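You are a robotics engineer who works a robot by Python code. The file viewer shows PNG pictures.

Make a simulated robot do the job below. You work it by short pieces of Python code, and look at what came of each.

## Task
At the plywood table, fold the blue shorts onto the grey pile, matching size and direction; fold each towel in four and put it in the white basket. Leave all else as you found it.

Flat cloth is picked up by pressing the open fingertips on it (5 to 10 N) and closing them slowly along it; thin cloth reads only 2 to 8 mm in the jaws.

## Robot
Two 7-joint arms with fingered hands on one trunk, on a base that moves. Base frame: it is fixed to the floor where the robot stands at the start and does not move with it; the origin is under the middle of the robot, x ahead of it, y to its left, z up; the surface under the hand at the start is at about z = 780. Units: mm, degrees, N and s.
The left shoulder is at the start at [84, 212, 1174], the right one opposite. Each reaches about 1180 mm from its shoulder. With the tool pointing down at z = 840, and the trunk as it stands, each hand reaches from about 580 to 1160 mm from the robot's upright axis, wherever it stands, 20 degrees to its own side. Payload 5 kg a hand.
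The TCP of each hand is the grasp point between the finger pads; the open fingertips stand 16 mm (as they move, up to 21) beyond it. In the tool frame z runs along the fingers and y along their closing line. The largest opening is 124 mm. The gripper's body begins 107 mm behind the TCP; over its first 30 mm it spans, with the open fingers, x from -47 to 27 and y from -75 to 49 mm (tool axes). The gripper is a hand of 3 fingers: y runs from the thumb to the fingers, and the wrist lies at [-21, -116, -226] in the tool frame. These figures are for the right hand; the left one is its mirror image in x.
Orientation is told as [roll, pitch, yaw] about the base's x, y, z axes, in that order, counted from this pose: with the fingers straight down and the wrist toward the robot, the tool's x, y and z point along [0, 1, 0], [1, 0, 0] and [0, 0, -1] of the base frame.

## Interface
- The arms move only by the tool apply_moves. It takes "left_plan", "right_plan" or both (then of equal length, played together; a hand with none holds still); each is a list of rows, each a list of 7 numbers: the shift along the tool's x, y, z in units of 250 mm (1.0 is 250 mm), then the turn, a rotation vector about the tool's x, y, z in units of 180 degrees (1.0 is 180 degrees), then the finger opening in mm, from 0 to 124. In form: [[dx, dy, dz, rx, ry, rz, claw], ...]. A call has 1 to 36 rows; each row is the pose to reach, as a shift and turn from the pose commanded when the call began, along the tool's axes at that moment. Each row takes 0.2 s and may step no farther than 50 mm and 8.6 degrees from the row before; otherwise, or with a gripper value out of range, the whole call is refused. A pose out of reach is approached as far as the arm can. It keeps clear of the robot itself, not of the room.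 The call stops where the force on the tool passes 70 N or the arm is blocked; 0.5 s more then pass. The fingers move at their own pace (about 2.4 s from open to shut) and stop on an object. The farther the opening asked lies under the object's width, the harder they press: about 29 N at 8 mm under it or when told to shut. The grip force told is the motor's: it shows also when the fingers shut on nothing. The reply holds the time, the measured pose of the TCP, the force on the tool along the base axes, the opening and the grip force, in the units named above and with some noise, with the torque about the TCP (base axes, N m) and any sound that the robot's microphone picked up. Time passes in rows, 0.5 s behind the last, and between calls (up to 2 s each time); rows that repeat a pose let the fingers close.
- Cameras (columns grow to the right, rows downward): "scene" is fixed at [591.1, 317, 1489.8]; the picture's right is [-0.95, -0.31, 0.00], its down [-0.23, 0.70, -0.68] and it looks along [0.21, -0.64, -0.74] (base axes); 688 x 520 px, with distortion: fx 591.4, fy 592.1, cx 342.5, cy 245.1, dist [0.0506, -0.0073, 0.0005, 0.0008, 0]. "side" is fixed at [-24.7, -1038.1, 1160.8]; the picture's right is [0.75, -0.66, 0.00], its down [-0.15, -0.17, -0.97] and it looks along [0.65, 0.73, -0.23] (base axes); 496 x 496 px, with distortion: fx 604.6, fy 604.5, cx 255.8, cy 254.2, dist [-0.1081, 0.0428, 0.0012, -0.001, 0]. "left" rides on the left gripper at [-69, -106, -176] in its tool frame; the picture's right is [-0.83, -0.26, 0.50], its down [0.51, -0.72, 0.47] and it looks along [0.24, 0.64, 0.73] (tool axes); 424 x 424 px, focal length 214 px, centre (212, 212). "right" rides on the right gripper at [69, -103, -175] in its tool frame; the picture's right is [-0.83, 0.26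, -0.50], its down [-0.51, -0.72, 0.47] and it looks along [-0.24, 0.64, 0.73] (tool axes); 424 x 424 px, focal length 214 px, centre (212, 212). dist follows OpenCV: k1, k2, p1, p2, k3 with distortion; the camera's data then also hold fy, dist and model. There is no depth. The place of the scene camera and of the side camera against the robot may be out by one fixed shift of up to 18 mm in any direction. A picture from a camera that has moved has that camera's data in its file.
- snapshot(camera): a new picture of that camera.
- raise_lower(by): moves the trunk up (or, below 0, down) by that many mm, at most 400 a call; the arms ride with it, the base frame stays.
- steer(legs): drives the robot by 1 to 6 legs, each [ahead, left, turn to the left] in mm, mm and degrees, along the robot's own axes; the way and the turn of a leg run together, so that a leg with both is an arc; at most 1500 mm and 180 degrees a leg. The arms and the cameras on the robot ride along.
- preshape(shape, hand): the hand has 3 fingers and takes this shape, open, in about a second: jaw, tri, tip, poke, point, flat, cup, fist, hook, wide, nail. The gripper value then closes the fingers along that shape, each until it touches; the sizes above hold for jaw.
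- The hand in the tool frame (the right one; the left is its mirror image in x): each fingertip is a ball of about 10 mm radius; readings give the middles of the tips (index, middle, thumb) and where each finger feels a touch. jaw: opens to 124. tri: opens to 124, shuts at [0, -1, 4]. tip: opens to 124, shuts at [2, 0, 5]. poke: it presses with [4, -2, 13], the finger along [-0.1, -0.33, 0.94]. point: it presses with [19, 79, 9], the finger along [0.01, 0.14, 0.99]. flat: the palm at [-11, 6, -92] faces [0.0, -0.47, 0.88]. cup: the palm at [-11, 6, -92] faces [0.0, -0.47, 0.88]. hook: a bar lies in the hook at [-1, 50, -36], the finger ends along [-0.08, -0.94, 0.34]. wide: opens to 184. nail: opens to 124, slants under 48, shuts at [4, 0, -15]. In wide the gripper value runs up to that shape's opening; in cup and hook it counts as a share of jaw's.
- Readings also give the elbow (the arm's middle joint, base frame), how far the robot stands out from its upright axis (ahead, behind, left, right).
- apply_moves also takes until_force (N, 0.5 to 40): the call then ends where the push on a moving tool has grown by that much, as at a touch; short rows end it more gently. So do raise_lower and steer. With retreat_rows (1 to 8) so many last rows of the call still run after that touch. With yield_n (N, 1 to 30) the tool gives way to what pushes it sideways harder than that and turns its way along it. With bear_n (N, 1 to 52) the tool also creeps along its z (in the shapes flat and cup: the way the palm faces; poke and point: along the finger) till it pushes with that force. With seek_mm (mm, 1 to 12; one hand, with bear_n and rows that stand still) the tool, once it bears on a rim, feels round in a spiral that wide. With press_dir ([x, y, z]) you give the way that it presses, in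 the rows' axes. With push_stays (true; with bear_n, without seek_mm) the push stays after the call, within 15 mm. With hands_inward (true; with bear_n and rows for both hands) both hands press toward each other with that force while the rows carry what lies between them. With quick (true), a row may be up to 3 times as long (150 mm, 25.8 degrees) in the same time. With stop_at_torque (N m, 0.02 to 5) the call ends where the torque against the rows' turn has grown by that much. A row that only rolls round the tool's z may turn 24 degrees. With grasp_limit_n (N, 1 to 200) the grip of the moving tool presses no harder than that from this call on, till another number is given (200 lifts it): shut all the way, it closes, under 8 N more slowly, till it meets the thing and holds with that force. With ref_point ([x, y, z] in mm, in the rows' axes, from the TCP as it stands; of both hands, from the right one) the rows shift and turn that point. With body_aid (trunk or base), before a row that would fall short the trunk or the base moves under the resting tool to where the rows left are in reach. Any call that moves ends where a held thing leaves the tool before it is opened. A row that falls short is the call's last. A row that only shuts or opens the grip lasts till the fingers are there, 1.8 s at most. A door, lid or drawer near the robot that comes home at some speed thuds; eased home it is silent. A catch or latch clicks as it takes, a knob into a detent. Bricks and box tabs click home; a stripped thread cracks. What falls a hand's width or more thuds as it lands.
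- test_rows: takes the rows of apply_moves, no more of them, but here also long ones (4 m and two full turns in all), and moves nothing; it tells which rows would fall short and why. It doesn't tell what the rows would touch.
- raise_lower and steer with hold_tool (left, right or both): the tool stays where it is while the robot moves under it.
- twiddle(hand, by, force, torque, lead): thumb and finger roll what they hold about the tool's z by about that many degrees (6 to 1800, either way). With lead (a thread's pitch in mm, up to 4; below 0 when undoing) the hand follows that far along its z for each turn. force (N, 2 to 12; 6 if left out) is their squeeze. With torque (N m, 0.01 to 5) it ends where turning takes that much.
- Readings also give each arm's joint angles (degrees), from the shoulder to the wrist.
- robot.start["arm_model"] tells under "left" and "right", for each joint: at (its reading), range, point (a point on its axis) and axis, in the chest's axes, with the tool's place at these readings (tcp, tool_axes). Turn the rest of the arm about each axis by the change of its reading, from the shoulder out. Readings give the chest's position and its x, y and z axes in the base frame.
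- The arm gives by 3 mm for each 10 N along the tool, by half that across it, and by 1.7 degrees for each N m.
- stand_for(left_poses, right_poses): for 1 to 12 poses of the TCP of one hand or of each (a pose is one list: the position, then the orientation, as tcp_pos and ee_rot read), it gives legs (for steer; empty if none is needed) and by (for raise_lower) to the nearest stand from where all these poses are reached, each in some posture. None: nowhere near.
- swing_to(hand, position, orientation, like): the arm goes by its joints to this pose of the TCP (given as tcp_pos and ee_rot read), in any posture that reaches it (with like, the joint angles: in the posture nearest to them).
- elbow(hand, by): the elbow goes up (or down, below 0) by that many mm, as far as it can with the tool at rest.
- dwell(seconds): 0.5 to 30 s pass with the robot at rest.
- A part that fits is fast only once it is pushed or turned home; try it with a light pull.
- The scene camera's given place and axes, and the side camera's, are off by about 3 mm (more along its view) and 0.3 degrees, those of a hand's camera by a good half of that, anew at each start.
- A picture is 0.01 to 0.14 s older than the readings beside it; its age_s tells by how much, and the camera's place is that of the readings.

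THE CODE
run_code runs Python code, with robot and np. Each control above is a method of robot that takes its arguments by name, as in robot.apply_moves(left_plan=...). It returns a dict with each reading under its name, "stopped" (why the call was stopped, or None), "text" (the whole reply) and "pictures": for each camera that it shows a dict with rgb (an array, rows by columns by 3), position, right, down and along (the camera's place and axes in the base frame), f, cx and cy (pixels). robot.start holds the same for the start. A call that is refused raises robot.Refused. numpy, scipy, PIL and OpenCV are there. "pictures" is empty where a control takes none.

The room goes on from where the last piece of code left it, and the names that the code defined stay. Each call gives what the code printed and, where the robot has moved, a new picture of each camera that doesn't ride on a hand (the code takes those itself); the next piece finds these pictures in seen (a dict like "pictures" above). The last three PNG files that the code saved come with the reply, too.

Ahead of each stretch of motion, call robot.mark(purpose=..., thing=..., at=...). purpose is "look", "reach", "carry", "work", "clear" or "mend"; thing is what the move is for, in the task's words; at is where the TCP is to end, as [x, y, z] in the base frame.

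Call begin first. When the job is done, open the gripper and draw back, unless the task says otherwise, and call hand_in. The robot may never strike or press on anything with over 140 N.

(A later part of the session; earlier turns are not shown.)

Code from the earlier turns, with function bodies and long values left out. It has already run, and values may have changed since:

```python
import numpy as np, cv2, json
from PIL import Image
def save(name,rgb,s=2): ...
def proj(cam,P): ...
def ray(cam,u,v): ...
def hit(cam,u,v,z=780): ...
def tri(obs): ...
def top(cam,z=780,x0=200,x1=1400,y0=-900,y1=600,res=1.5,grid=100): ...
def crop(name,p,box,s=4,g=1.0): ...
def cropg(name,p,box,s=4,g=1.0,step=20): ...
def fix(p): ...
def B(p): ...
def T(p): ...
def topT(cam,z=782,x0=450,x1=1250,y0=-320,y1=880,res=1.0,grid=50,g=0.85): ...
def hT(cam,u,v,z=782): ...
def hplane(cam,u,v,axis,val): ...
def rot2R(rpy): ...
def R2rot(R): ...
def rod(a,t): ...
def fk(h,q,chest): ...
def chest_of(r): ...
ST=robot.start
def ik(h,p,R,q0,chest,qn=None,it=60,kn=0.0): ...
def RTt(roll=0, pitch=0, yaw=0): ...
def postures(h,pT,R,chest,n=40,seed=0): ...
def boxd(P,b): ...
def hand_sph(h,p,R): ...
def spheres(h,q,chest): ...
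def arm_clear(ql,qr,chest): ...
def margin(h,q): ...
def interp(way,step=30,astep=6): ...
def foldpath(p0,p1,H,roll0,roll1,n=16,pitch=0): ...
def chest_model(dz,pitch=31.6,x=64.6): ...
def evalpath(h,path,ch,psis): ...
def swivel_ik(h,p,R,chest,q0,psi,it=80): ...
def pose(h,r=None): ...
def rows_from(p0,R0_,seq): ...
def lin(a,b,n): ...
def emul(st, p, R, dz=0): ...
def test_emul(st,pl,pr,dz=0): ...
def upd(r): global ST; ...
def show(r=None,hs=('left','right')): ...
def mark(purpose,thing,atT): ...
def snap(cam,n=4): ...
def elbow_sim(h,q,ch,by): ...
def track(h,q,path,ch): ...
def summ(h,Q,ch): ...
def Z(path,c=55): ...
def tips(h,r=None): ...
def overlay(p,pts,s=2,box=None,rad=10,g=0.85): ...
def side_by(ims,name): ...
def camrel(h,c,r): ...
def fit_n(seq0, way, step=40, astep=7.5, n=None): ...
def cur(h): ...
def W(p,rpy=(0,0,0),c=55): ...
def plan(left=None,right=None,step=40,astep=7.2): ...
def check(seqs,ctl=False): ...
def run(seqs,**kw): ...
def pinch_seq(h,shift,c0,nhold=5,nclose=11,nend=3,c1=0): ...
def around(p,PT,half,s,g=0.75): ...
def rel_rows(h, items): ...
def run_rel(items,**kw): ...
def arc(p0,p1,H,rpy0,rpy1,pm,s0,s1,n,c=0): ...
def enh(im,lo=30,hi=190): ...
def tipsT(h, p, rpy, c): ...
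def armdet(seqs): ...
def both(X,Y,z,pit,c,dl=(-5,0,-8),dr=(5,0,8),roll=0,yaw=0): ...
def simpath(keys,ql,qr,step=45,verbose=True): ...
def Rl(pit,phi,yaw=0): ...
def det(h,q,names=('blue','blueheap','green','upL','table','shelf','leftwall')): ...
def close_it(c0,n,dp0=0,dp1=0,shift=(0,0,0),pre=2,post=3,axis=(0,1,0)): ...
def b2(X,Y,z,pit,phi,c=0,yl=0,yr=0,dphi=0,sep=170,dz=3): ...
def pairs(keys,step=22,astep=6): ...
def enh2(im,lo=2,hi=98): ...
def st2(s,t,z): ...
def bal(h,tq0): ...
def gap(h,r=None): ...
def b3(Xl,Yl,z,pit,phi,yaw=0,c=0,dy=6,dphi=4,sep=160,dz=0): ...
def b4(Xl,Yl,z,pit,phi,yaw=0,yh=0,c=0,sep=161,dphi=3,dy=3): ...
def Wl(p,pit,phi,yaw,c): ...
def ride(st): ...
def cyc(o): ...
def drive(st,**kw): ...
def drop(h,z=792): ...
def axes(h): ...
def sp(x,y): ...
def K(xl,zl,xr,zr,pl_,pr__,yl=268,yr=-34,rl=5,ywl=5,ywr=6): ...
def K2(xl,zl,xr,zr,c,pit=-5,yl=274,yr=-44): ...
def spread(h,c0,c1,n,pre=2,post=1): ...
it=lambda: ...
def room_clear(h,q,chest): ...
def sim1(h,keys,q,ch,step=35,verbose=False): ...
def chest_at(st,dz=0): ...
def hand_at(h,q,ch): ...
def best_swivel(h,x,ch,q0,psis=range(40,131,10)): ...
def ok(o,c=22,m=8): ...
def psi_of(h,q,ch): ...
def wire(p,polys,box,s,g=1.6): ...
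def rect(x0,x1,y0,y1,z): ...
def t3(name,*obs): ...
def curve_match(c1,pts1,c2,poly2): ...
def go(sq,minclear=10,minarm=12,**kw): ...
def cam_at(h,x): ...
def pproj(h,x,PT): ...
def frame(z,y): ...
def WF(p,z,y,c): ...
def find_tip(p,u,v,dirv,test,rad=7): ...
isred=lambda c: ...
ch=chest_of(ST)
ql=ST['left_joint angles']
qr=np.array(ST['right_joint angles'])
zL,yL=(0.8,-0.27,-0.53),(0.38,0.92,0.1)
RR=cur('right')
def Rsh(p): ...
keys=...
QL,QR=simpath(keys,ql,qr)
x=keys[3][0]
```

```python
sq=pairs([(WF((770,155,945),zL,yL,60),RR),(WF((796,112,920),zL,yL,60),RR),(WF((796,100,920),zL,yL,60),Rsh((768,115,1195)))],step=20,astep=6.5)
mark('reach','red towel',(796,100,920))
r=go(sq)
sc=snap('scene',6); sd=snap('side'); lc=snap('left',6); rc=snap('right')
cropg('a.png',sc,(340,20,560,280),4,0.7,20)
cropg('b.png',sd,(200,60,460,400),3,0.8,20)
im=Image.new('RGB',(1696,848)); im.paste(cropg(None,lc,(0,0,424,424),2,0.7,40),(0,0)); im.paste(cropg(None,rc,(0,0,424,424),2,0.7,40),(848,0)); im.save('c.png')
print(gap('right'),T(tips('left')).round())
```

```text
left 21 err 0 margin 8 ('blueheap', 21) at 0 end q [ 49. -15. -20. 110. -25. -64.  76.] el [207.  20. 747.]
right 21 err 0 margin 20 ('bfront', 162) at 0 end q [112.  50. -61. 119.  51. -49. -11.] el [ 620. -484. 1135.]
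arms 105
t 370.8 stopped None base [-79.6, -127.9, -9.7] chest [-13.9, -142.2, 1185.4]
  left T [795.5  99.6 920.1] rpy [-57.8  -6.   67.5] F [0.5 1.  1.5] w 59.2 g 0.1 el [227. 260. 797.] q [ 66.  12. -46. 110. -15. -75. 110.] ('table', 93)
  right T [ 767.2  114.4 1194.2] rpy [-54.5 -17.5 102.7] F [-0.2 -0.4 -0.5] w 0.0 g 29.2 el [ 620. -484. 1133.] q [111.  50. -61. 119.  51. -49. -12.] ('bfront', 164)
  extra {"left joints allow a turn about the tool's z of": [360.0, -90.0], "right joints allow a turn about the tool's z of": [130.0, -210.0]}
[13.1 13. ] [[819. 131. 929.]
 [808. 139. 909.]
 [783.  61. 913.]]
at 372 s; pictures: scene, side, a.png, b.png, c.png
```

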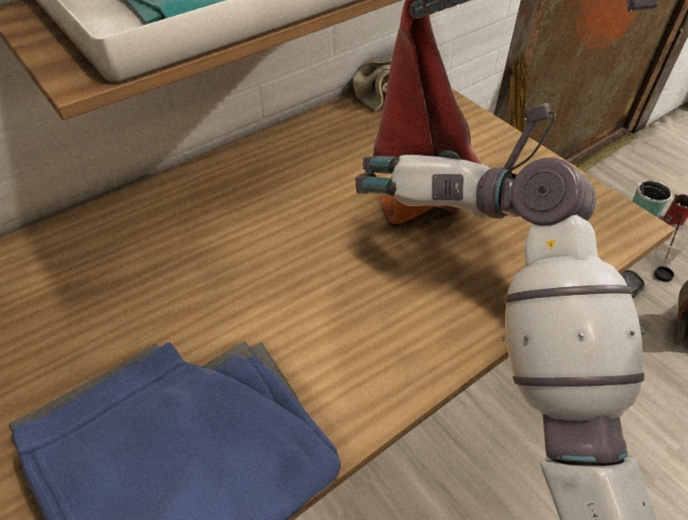

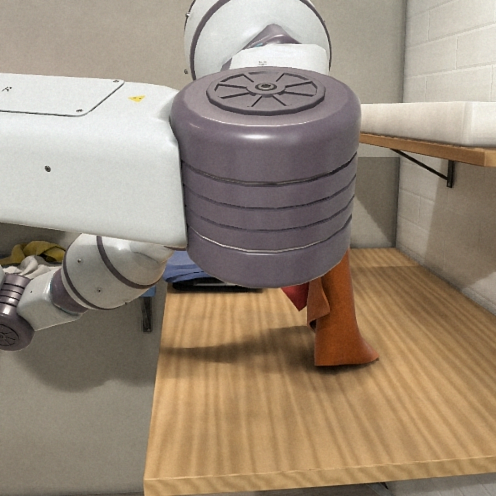

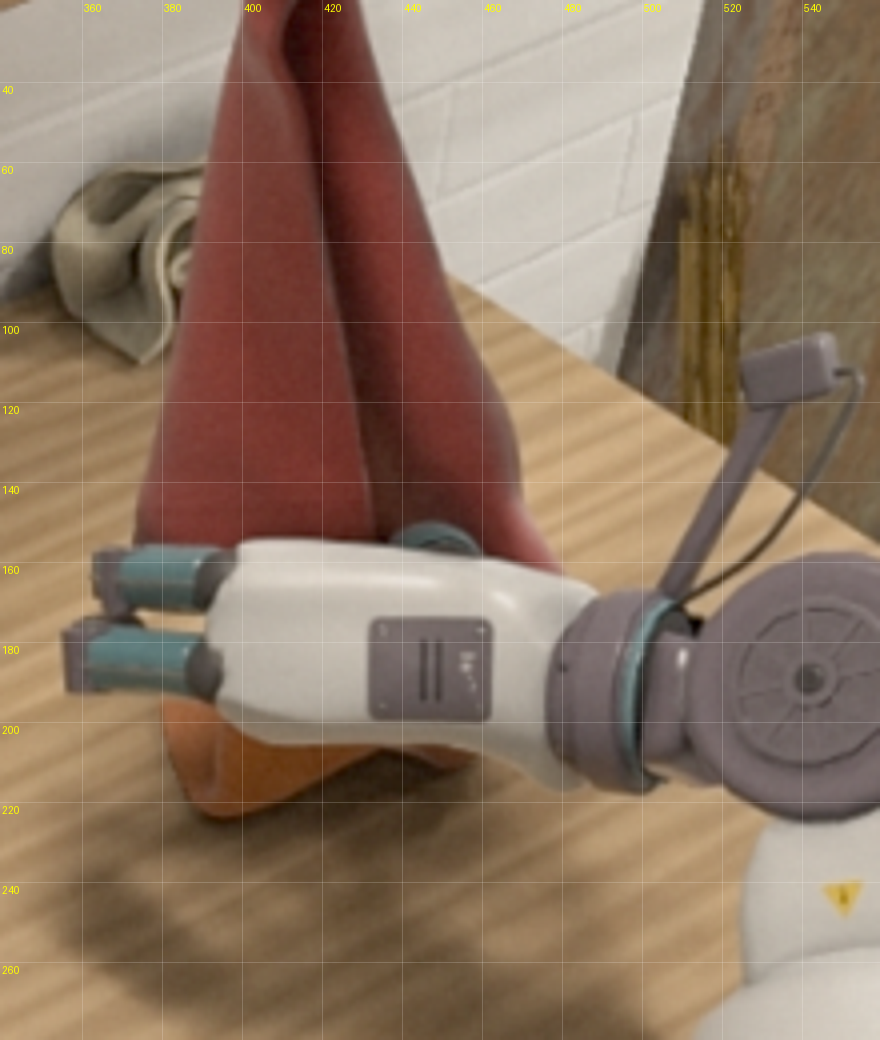

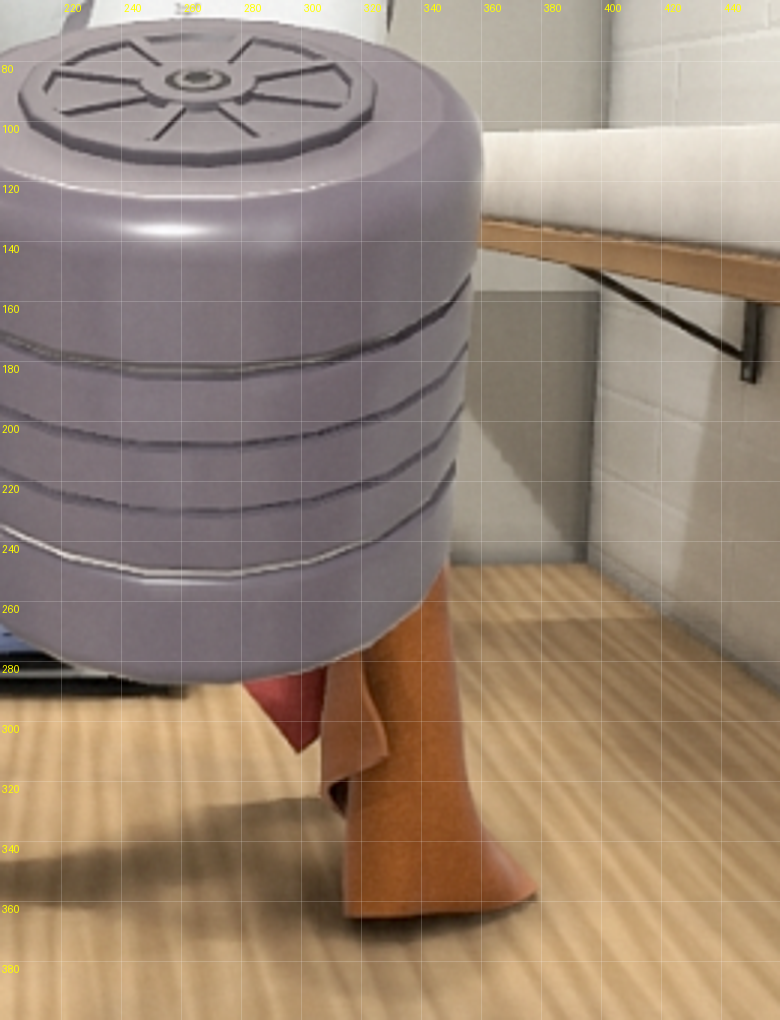

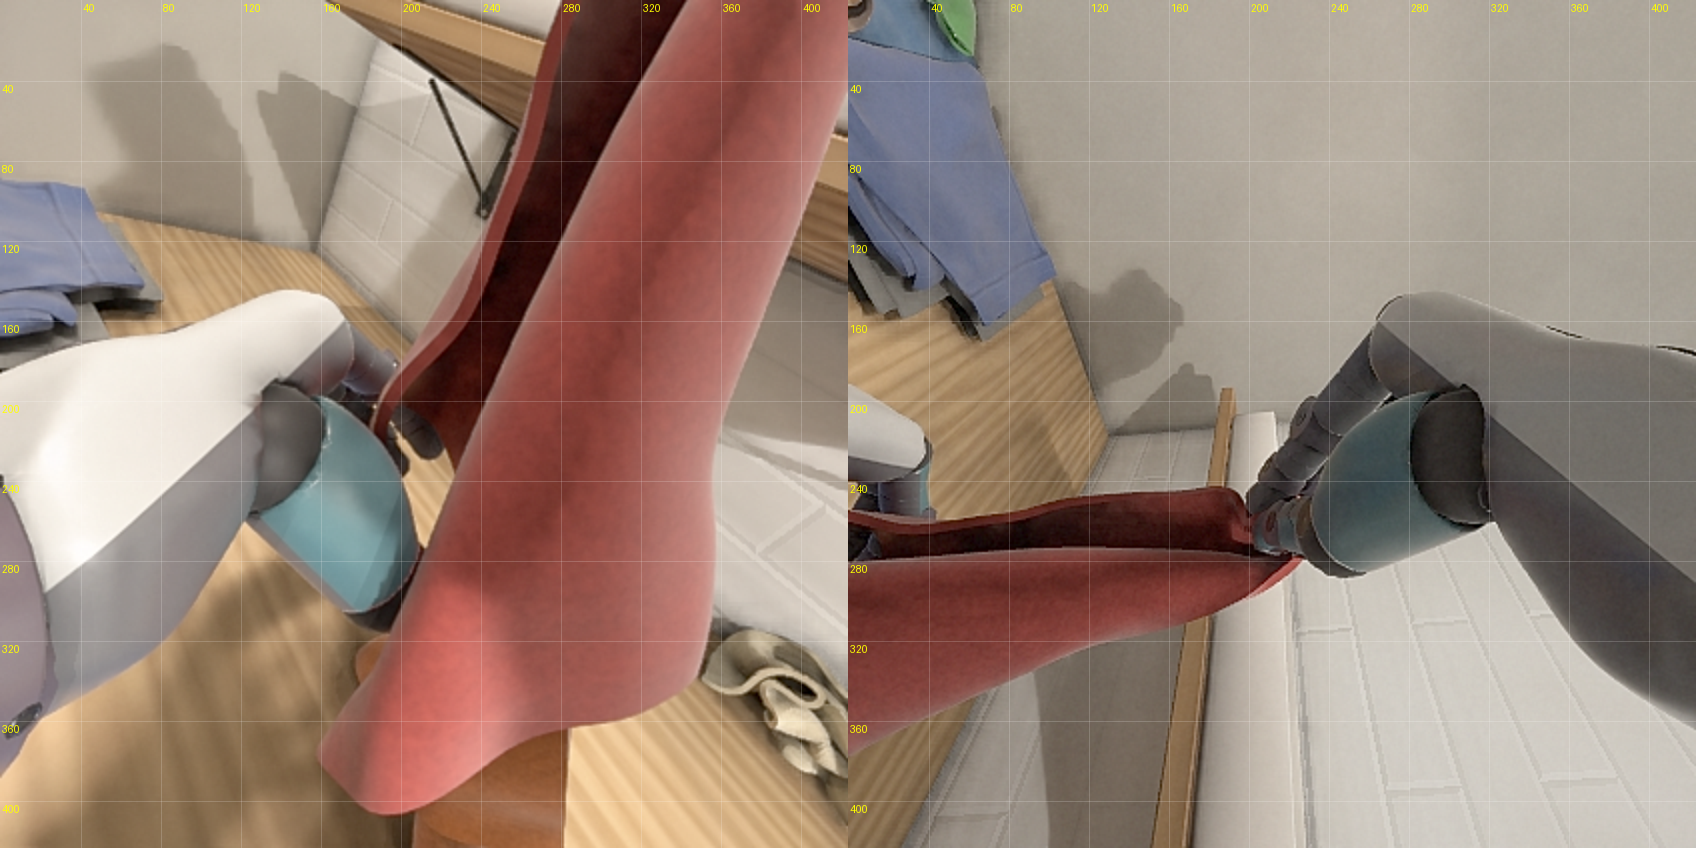

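```python
cropg('a.png',lc,(160,130,270,260),9,0.6,10)
cropg('b.png',rc,(0,220,100,310),9,0.6,10)
cropg('c.png',sc,(365,100,470,180),9,0.6,10)
print(ST['left_touch'] if 'left_touch' in ST else [k for k in ST if 'left' in k])
```

```text
['left_tcp_pos', 'left_ee_rot', 'left_contact_force', 'left_wrist_torque', 'left_grip_width', 'left_grasp_force', 'left_shape', 'left_fingertips', 'left_joint angles', 'left_elbow', "left joints allow a turn about the tool's z of", 'trunk travel left (down, up)']
at 372 s; pictures: a.png, b.png, c.png
```

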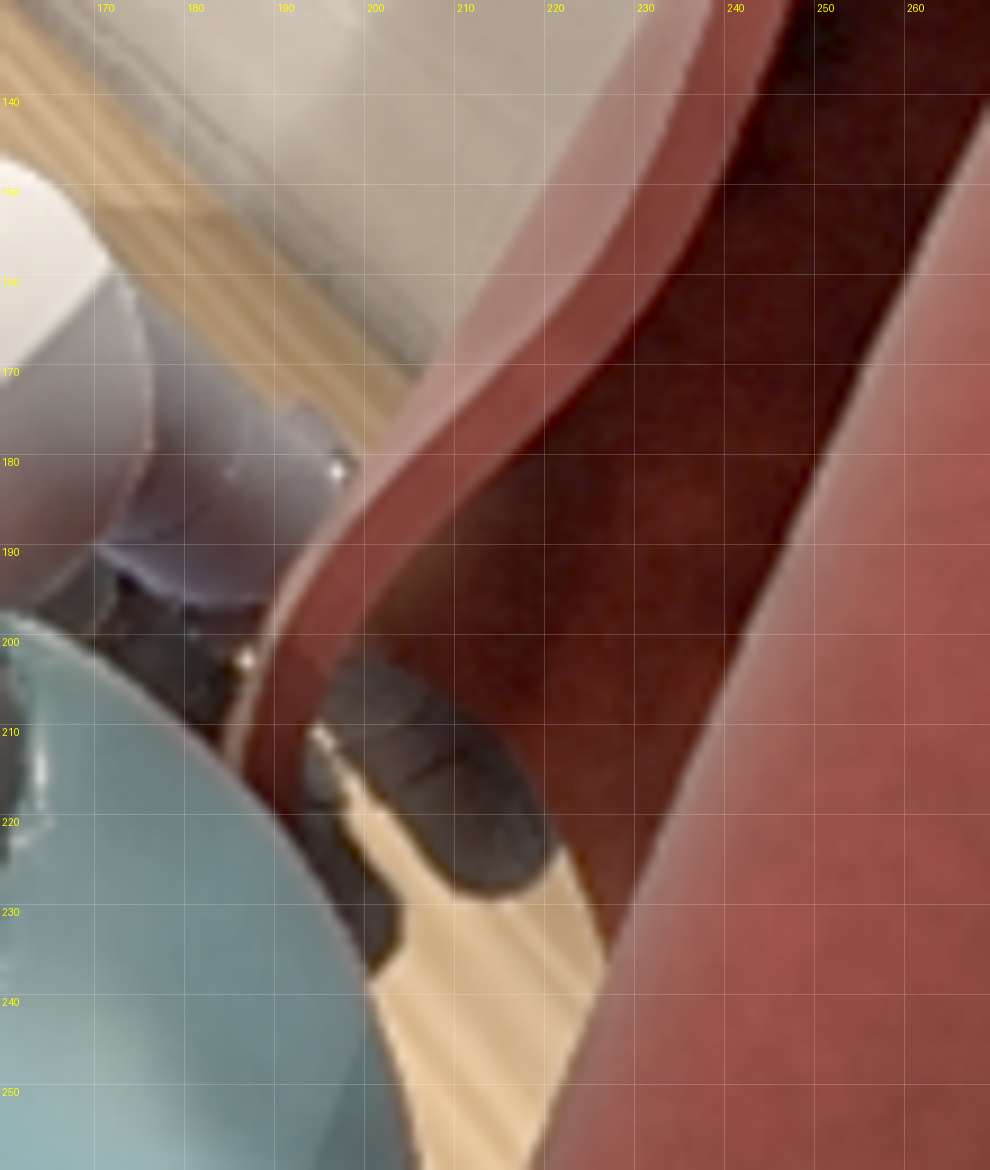

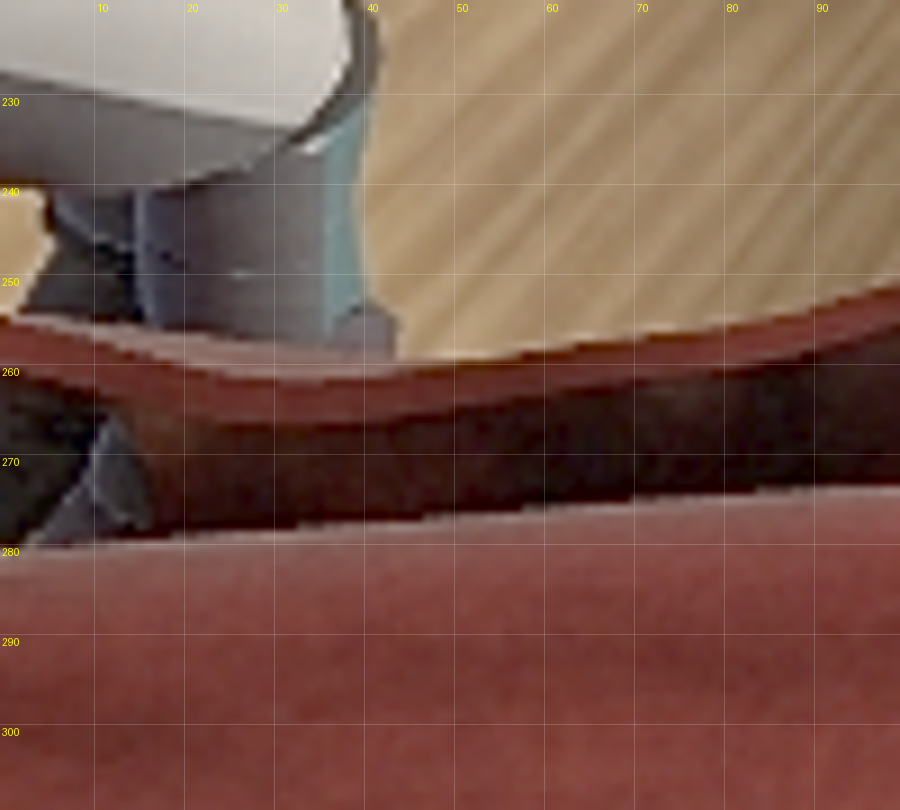

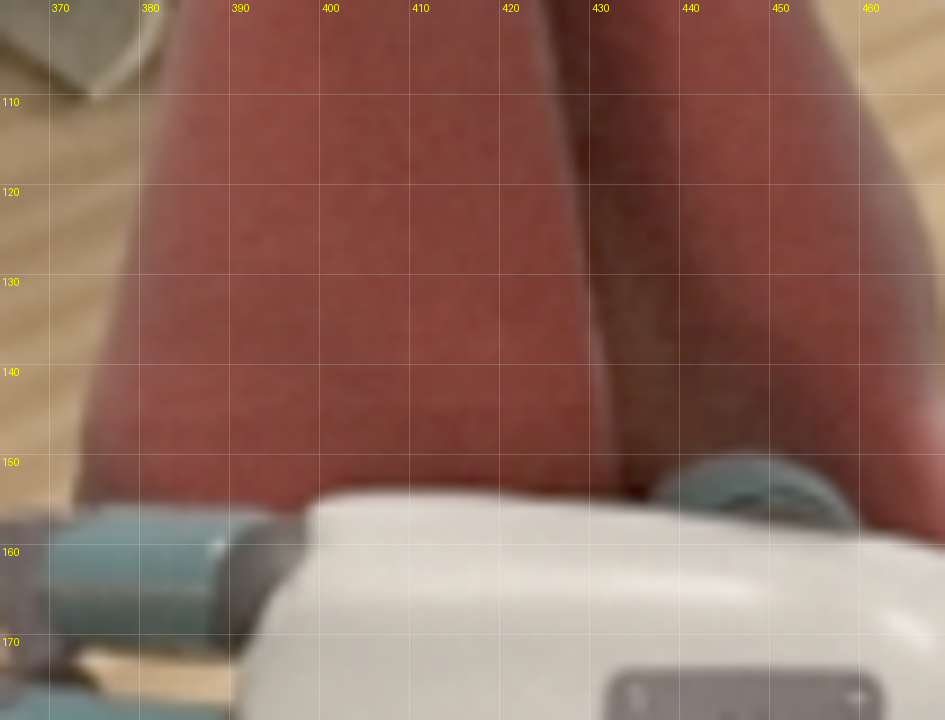

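```python
poly=[(409,40),(415,60),(420,80),(425,100),(428.5,120),(431.5,140),(433,155),(433.5,170),(433,185)]
P=curve_match(lc,[(276,20),(258,80),(242,132),(228,161),(210,179),(197,194),(191,206),(189,216)],sc,poly)
pL,RL=pose('left')
for p in P: print(((B(p)-pL)@RL).round(), round(np.linalg.norm(B(p)-pose('right')[0])))
print('right cam check',proj(rc,B(np.array(P))).round())
print('tips in scene',proj(sc,tips('left')).round())
F1=t3('F1',(lc,228,240),(sc,372,160))
print(((B(F1)-pL)@RL).round())
```

```text
(276, 20) [ 753.  120. 1088.] 0.5
(258, 80) [ 751.  113. 1063.] 0.5
(242, 132) [ 750.  106. 1037.] 0.3
(228, 161) [ 746.  103. 1020.] 0.4
(210, 179) [ 740.  104. 1006.] 0.2
(197, 194) [736. 105. 995.] 0.1
(191, 206) [734. 104. 986.] 0.0
(189, 216) [735. 102. 979.] 0.1
[-116.   20. -129.] 108
[ -96.   10. -115.] 133
[ -76.    0. -101.] 158
[-61.  -5. -93.] 176
[-46.  -8. -92.] 190
[-34. -10. -89.] 202
[-26. -13. -85.] 211
[-21. -15. -81.] 218
right cam check [[106. 249.]
 [ 76. 256.]
 [ 44. 262.]
 [ 21. 264.]
 [  3. 258.]
 [-12. 255.]
 [-24. 256.]
 [-33. 258.]]
tips in scene [[376. 165.]
 [376. 181.]
 [426. 167.]]
F1 [845. 116. 908.] [[np.float64(2.6), np.float64(-1.5)], [np.float64(0.5), np.float64(2.3)]]
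[-8. 33. 42.]
at 372 s; pictures: none, as the robot has not moved
```

```python
apex=pose('right')[0]
def on_sphere(cam,u,v,r,c=None):
    c=apex if c is None else c
    d=ray(cam,u,v); o=np.asarray(cam['position'])-c; b=o@d; t=-b+np.sqrt(b*b-(o@o-r*r)); return T(cam['position']+t*d)
for (u,v),rr in [((189,222),237),((194,207),238),((198,201),240),((210,208),245),((220,221),250),((227,237),257)]:
    p=on_sphere(lc,u,v,rr); print((u,v),p.round(),((B(p)-pL)@RL).round(),proj(sc,B(p)).round())
print(hplane(sc,372,157,2,950),hplane(sc,372,157,2,960))
```

```text
(189, 222) [754. 115. 958.] [ -8.   2. -57.] [415. 168.]
(194, 207) [772. 131. 957.] [-11.  24. -47.] [398. 166.]
(198, 201) [784. 139. 956.] [-14.  36. -39.] [389. 164.]
(210, 208) [797. 132. 952.] [-18.  33. -24.] [387. 160.]
(220, 221) [801. 117. 947.] [-20.  21. -14.] [392. 158.]
(227, 237) [801. 101. 940.] [-19.   6.  -7.] [400. 157.]
[817.  142.4 950. ] [807.6 150.5 960. ]
at 372 s; pictures: none, as the robot has not moved
```

```python
zL2,yL2=(0.87,-0.1,-0.47),(0.17,0.98,0.08)
sq=plan(left=[WF((782,106,958),(0.83,-0.2,-0.5),(0.3,0.95,0.1),56),WF((760,114,977),zL2,yL2,44)],step=12,astep=4)
mark('reach','red towel',(760,114,977))
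r=go(sq)
sc=snap('scene',6); lc=snap('left',6); rc=snap('right')
cropg('a.png',sc,(340,20,540,240),5,0.7,20)
cropg('b.png',lc,(130,110,330,330),5,0.6,20)
cropg('c.png',rc,(0,200,200,340),5,0.6,20)
print(T(tips('left')).round(),proj(lc,tips('left')).round(),proj(sc,tips('left')).round())
```

```text
left 8 err 0 margin 26 ('table', 96) at 0 end q [ 66.   8. -45. 115. -26. -89. 115.] el [241. 231. 793.]
arms 51
t 373.9 stopped None base [-79.5, -127.8, -9.7] chest [-13.5, -142.0, 1185.1]
  left T [760.2 114.  977.2] rpy [-61.4  -4.7  80.7] F [1.1 1.1 1.5] w 38.5 g 0.0 el [248. 253. 807.] q [ 68.  10. -47. 115. -23. -90. 118.] ('table', 120)
  extra {"left joints allow a turn about the tool's z of": [360.0, -70.0]}
[[773. 143. 984.]
 [763. 146. 964.]
 [759.  83. 972.]] [[215. 227.]
 [198. 237.]
 [225. 283.]] [[393. 154.]
 [395. 169.]
 [431. 149.]]
at 375 s; pictures: scene, side, a.png, b.png, c.png
```

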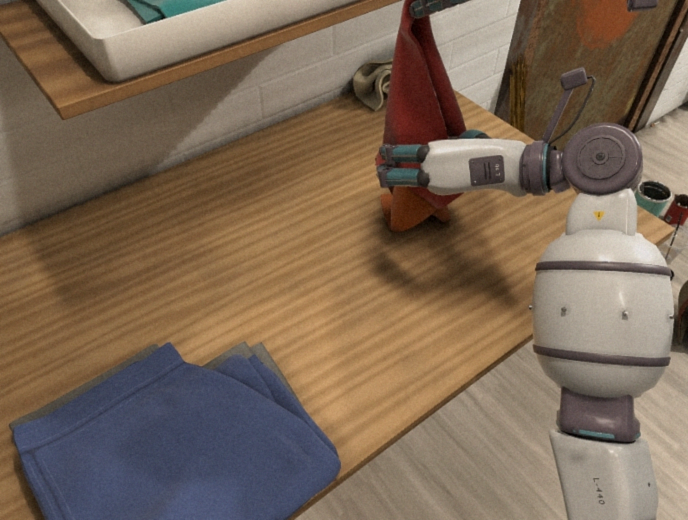

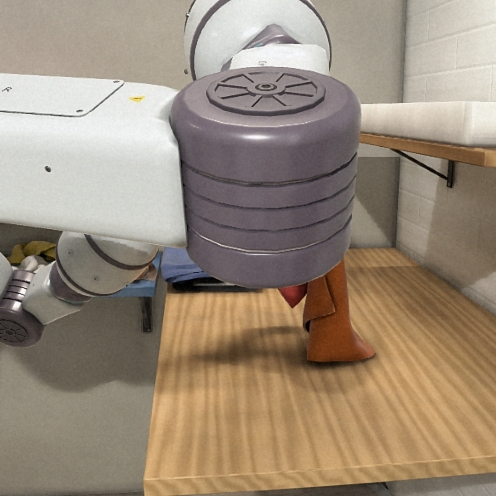

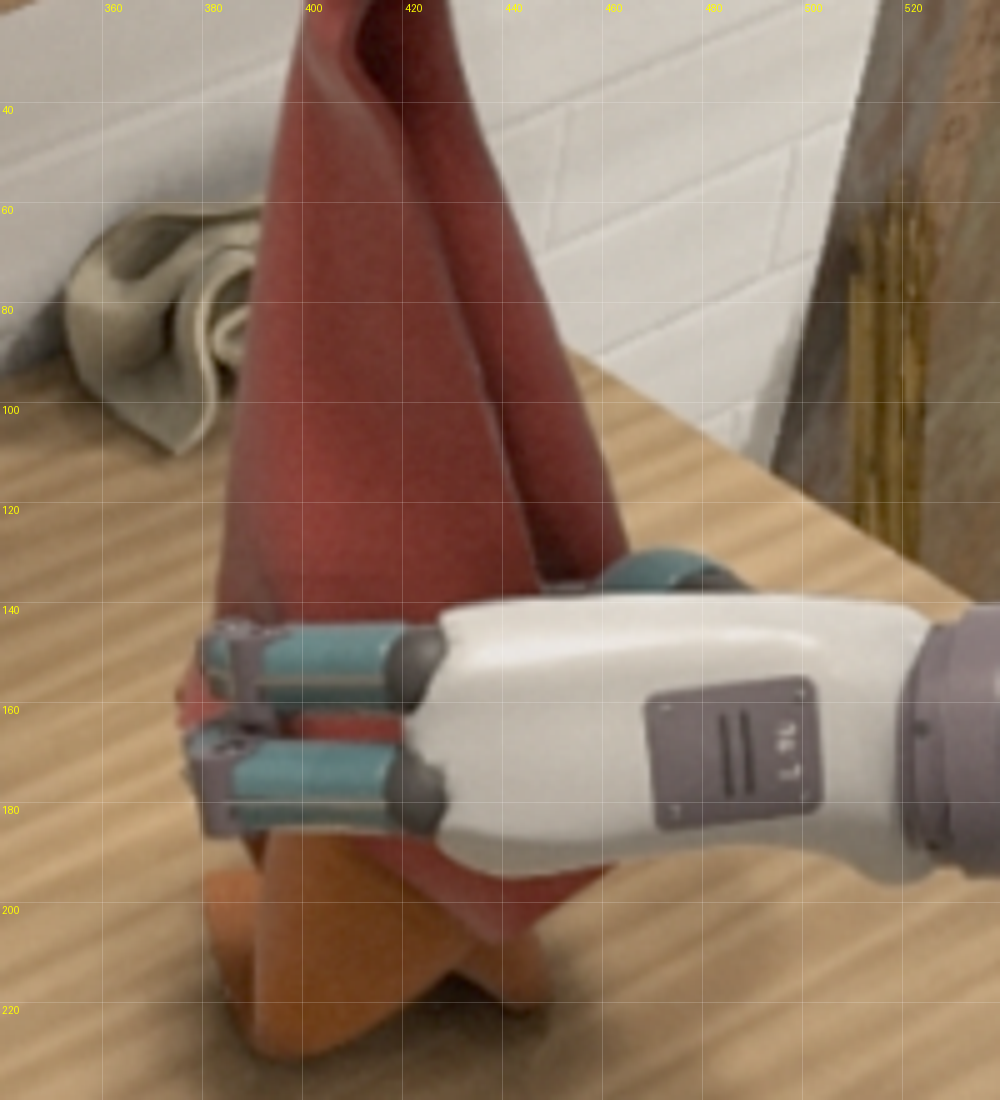

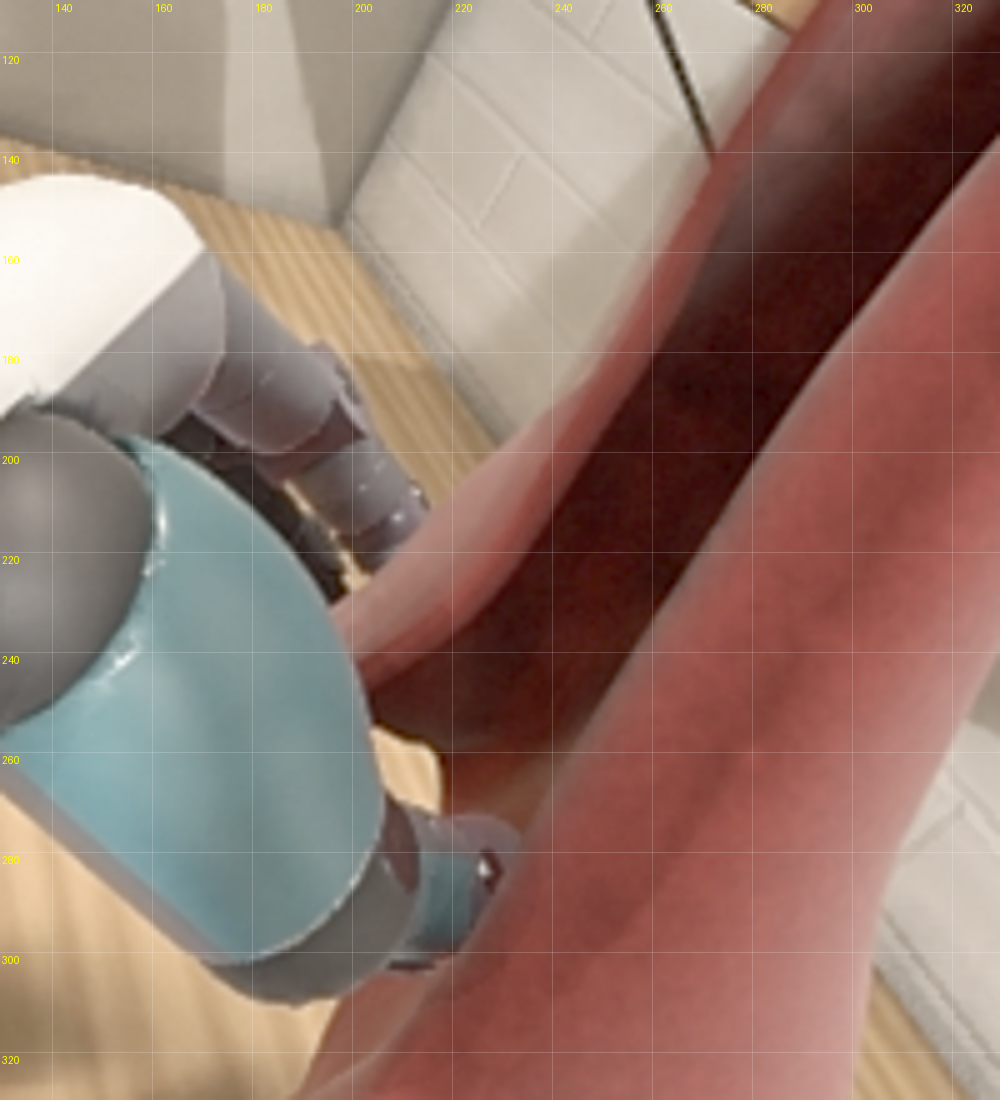

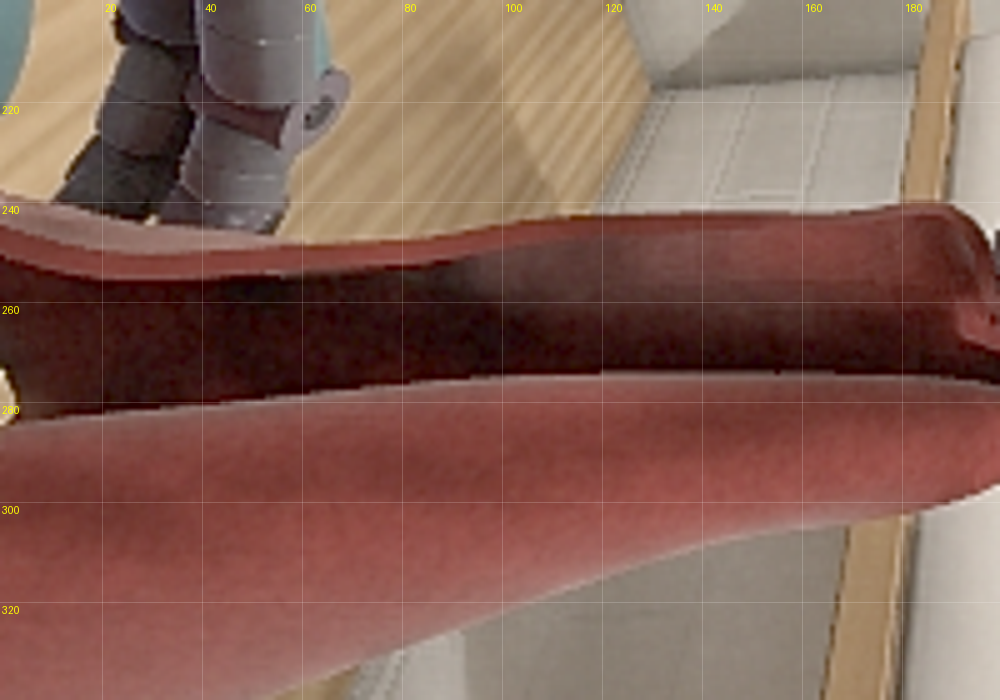

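```python
poly=[(414,42),(423,60),(430.5,80),(437.5,100),(443.5,120),(447.5,136),(450,150),(452,165),(453,180)]
P=curve_match(lc,[(275,145),(255,183),(240,207),(228,225),(215,237),(204,245)],sc,poly)
pL,RL=pose('left')
for p in P: print(((B(p)-pL)@RL).round(), round(np.linalg.norm(B(p)-pose('right')[0])))
print('right cam check',proj(rc,B(np.array(P))).round())
print('with right cam'); P2=curve_match(rc,[(80,250),(60,251),(40,252.5),(20,252.5),(2,247)],sc,poly)
for p in P2: print(((B(p)-pL)@RL).round(), round(np.linalg.norm(B(p)-pose('right')[0])))
for (u,v),rr in [((205,255),243),((216,259),248),((235,259),255)]:
    p=on_sphere(lc,u,v,rr); print((u,v),p.round(),((B(p)-pL)@RL).round(),proj(sc,B(p)).round())
print(hplane(sc,400,162,1,135))
```

```text
(275, 145) [ 741.  114. 1093.] 0.3
(255, 183) [ 736.  105. 1067.] 0.1
(240, 207) [ 731.  100. 1049.] 0.4
(228, 225) [ 727.   96. 1034.] 0.2
(215, 237) [ 722.   95. 1023.] 0.4
(204, 245) [ 717.   95. 1014.] 0.1
[-92.   6. -72.] 105
[-68.  -6. -63.] 131
[-51. -13. -58.] 150
[-37. -18. -54.] 165
[-25. -21. -53.] 178
[-15. -22. -53.] 188
right cam check [[103. 245.]
 [ 68. 249.]
 [ 41. 251.]
 [ 19. 252.]
 [ -0. 249.]
 [-15. 246.]]
with right cam
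(80, 250) [ 739.  106. 1075.] 0.4
(60, 251) [ 735.  103. 1061.] 0.2
(40, 252.5) [ 731.   99. 1048.] 0.4
(20, 252.5) [ 728.   96. 1035.] 0.1
(2, 247) [ 721.   96. 1024.] 0.3
[-77.  -3. -65.] 122
[-63.  -8. -61.] 137
[-51. -14. -57.] 151
[-38. -18. -54.] 165
[-26. -20. -55.] 177
(205, 255) [772. 130. 952.] [19. 16. 20.] [399. 169.]
(216, 259) [789. 126. 947.] [15. 14. 38.] [393. 164.]
(235, 259) [821. 125. 945.] [ 2. 18. 67.] [379. 154.]
[765.3 135.  970.8]
at 375 s; pictures: none, as the robot has not moved
```

```python
sq=plan(left=[WF((758,120,977),zL2,yL2,68),WF((748,120,981),zL2,yL2,68)],step=5,astep=4)
mark('reach','red towel',(748,120,981))
r=go(sq)
sc=snap('scene',6); lc=snap('left',6); rc=snap('right')
cropg('a.png',sc,(340,20,540,240),5,0.7,20)
cropg('b.png',lc,(130,110,330,330),5,0.6,20)
cropg('c.png',rc,(0,200,200,340),5,0.6,20)
print(T(tips('left')).round(),proj(lc,tips('left')).round(),proj(sc,tips('left')).round())
```

```text
left 5 err 0 margin 24 ('table', 121) at 0 end q [ 68.  11. -47. 117. -23. -91. 117.] el [240. 259. 805.]
arms 50
t 376.1 stopped None base [-79.5, -127.8, -9.6] chest [-13.6, -141.9, 1185.1]
  left T [747.7 120.5 980. ] rpy [-62.   -4.9  80.8] F [0.9 1.4 1.6] w 65.9 g 0.0 el [237. 257. 802.] q [ 67.  11. -47. 117. -24. -90. 117.] ('table', 126)
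  extra {"left joints allow a turn about the tool's z of": [360.0, -70.0]}
[[763. 160. 989.]
 [752. 164. 967.]
 [744.  76. 974.]] [[213. 219.]
 [195. 230.]
 [230. 298.]] [[388. 159.]
 [390. 177.]
 [442. 151.]]
at 377 s; pictures: scene, side, a.png, b.png, c.png
```

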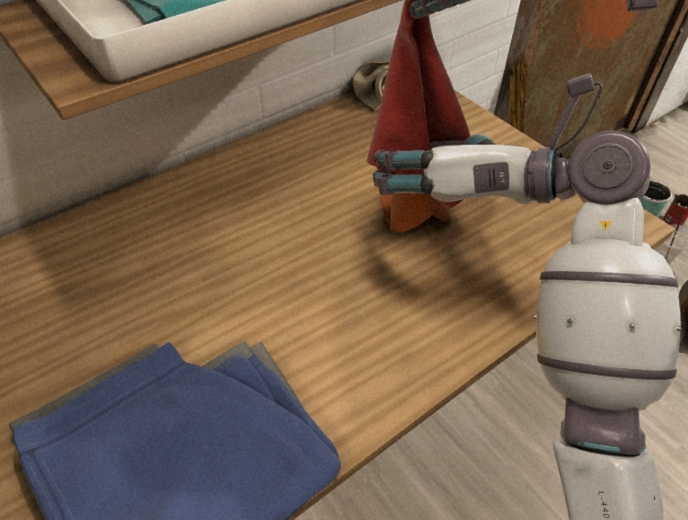

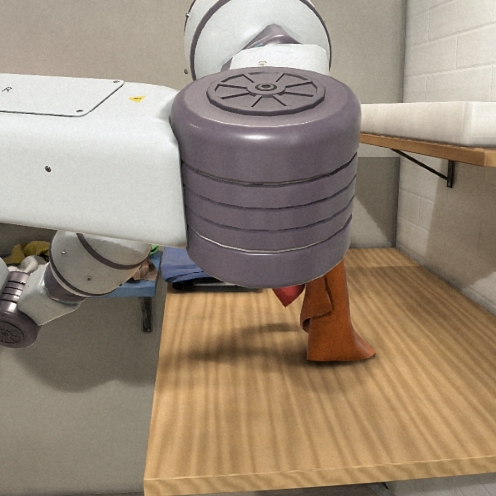

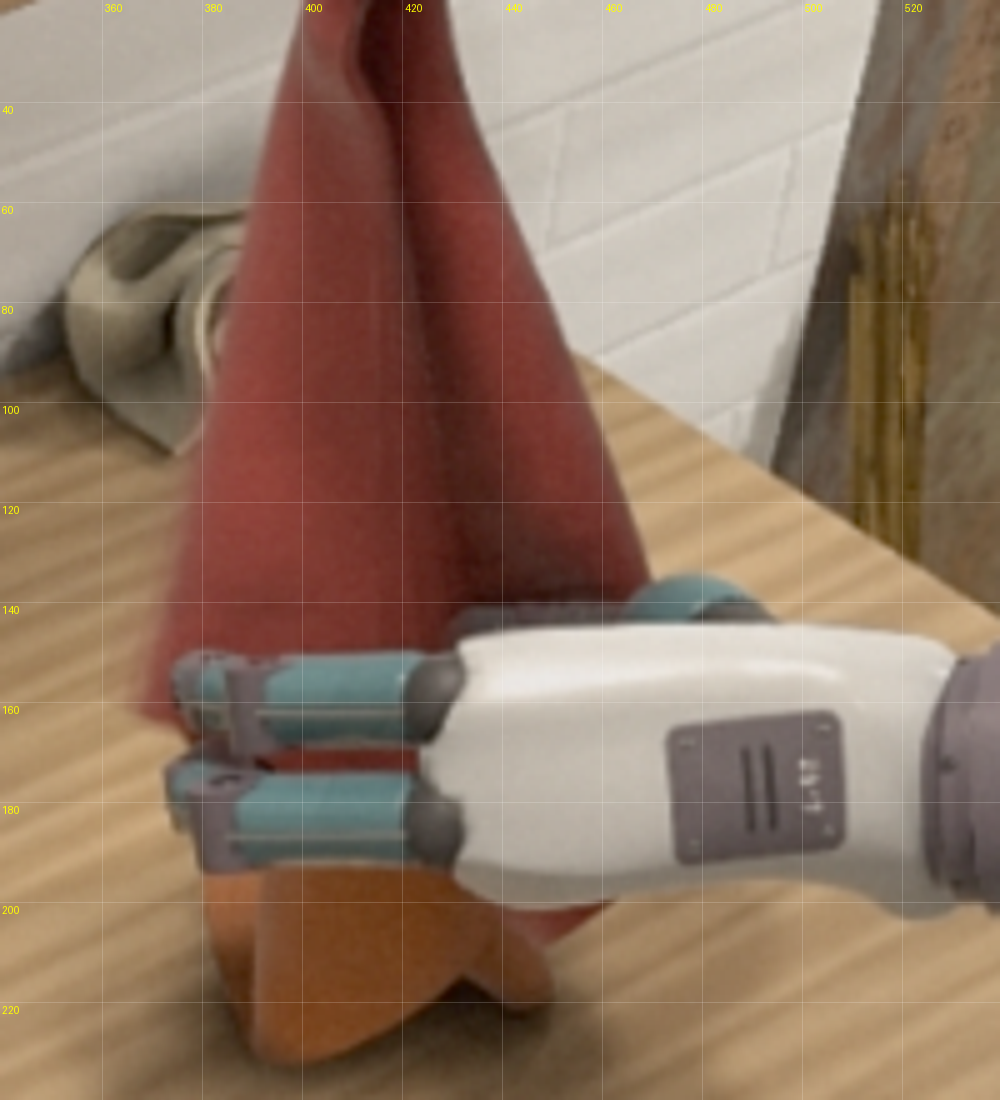

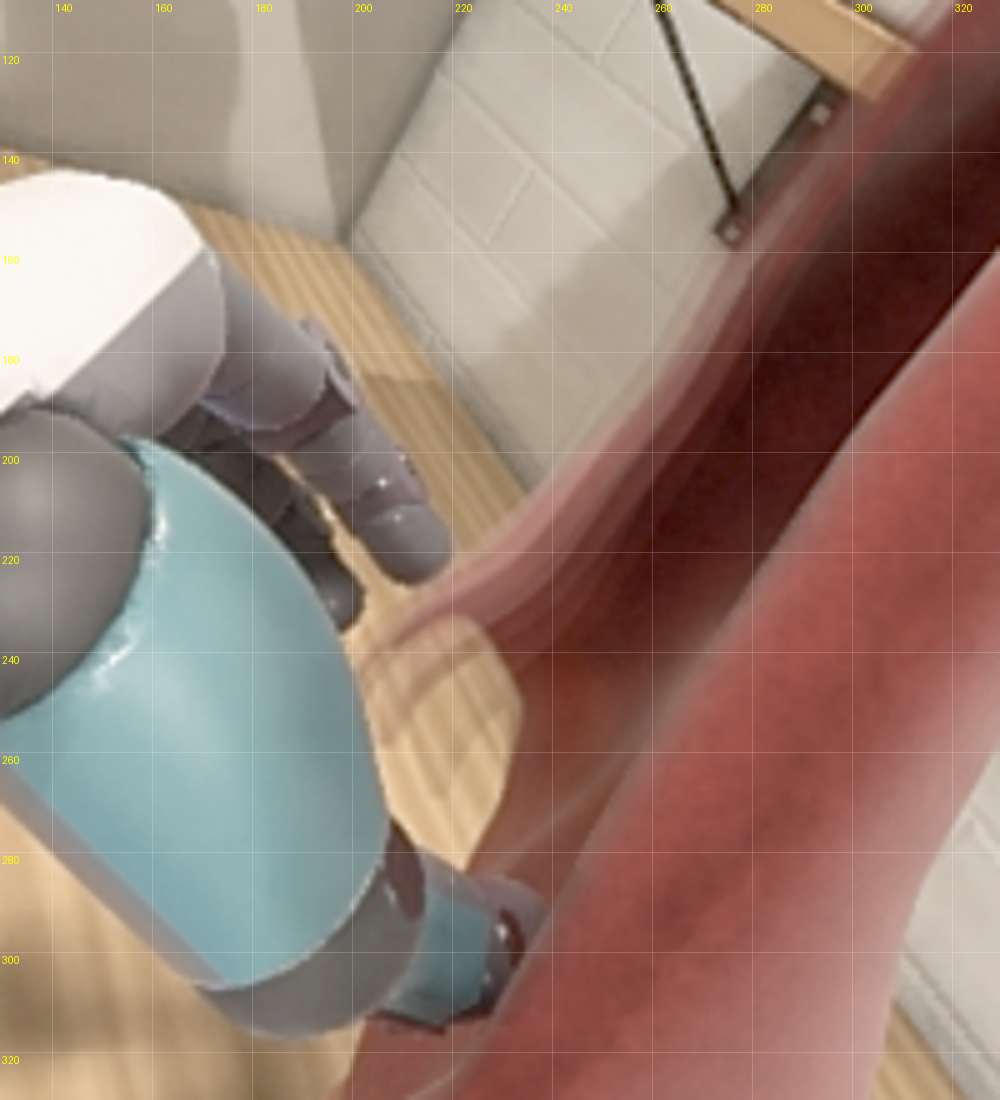

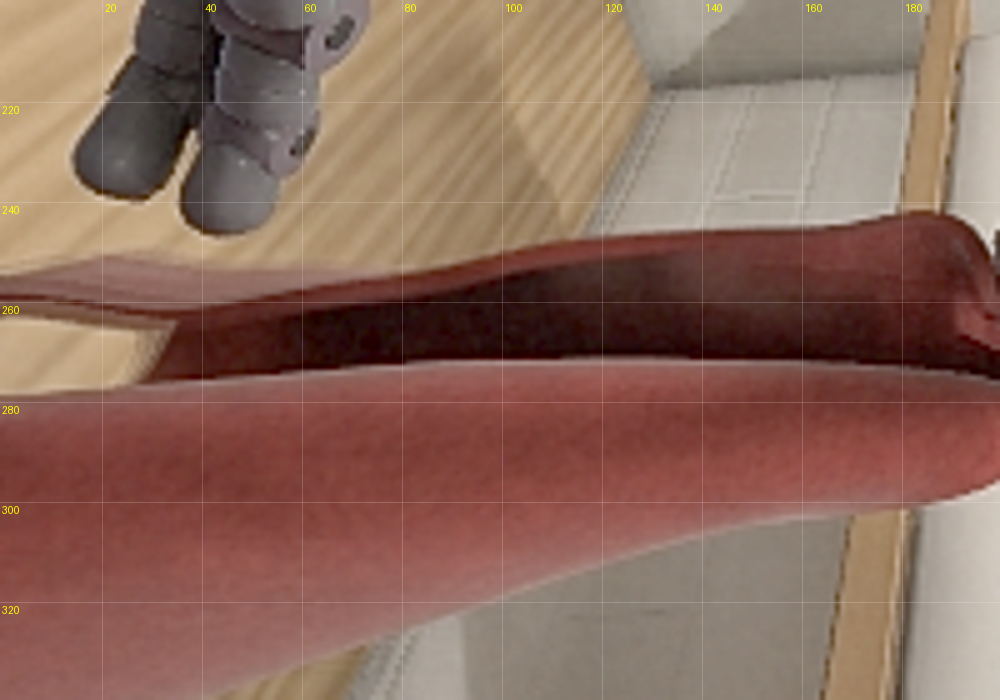

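```python
sc=snap('scene',3); lc=snap('left',3); rc=snap('right',3)
cropg('a.png',sc,(340,20,540,240),5,0.7,20)
cropg('b.png',lc,(160,150,300,320),7,0.6,10)
cropg('c.png',rc,(0,200,200,340),5,0.6,20)
```

```text
at 380 s; pictures: a.png, b.png, c.png
```

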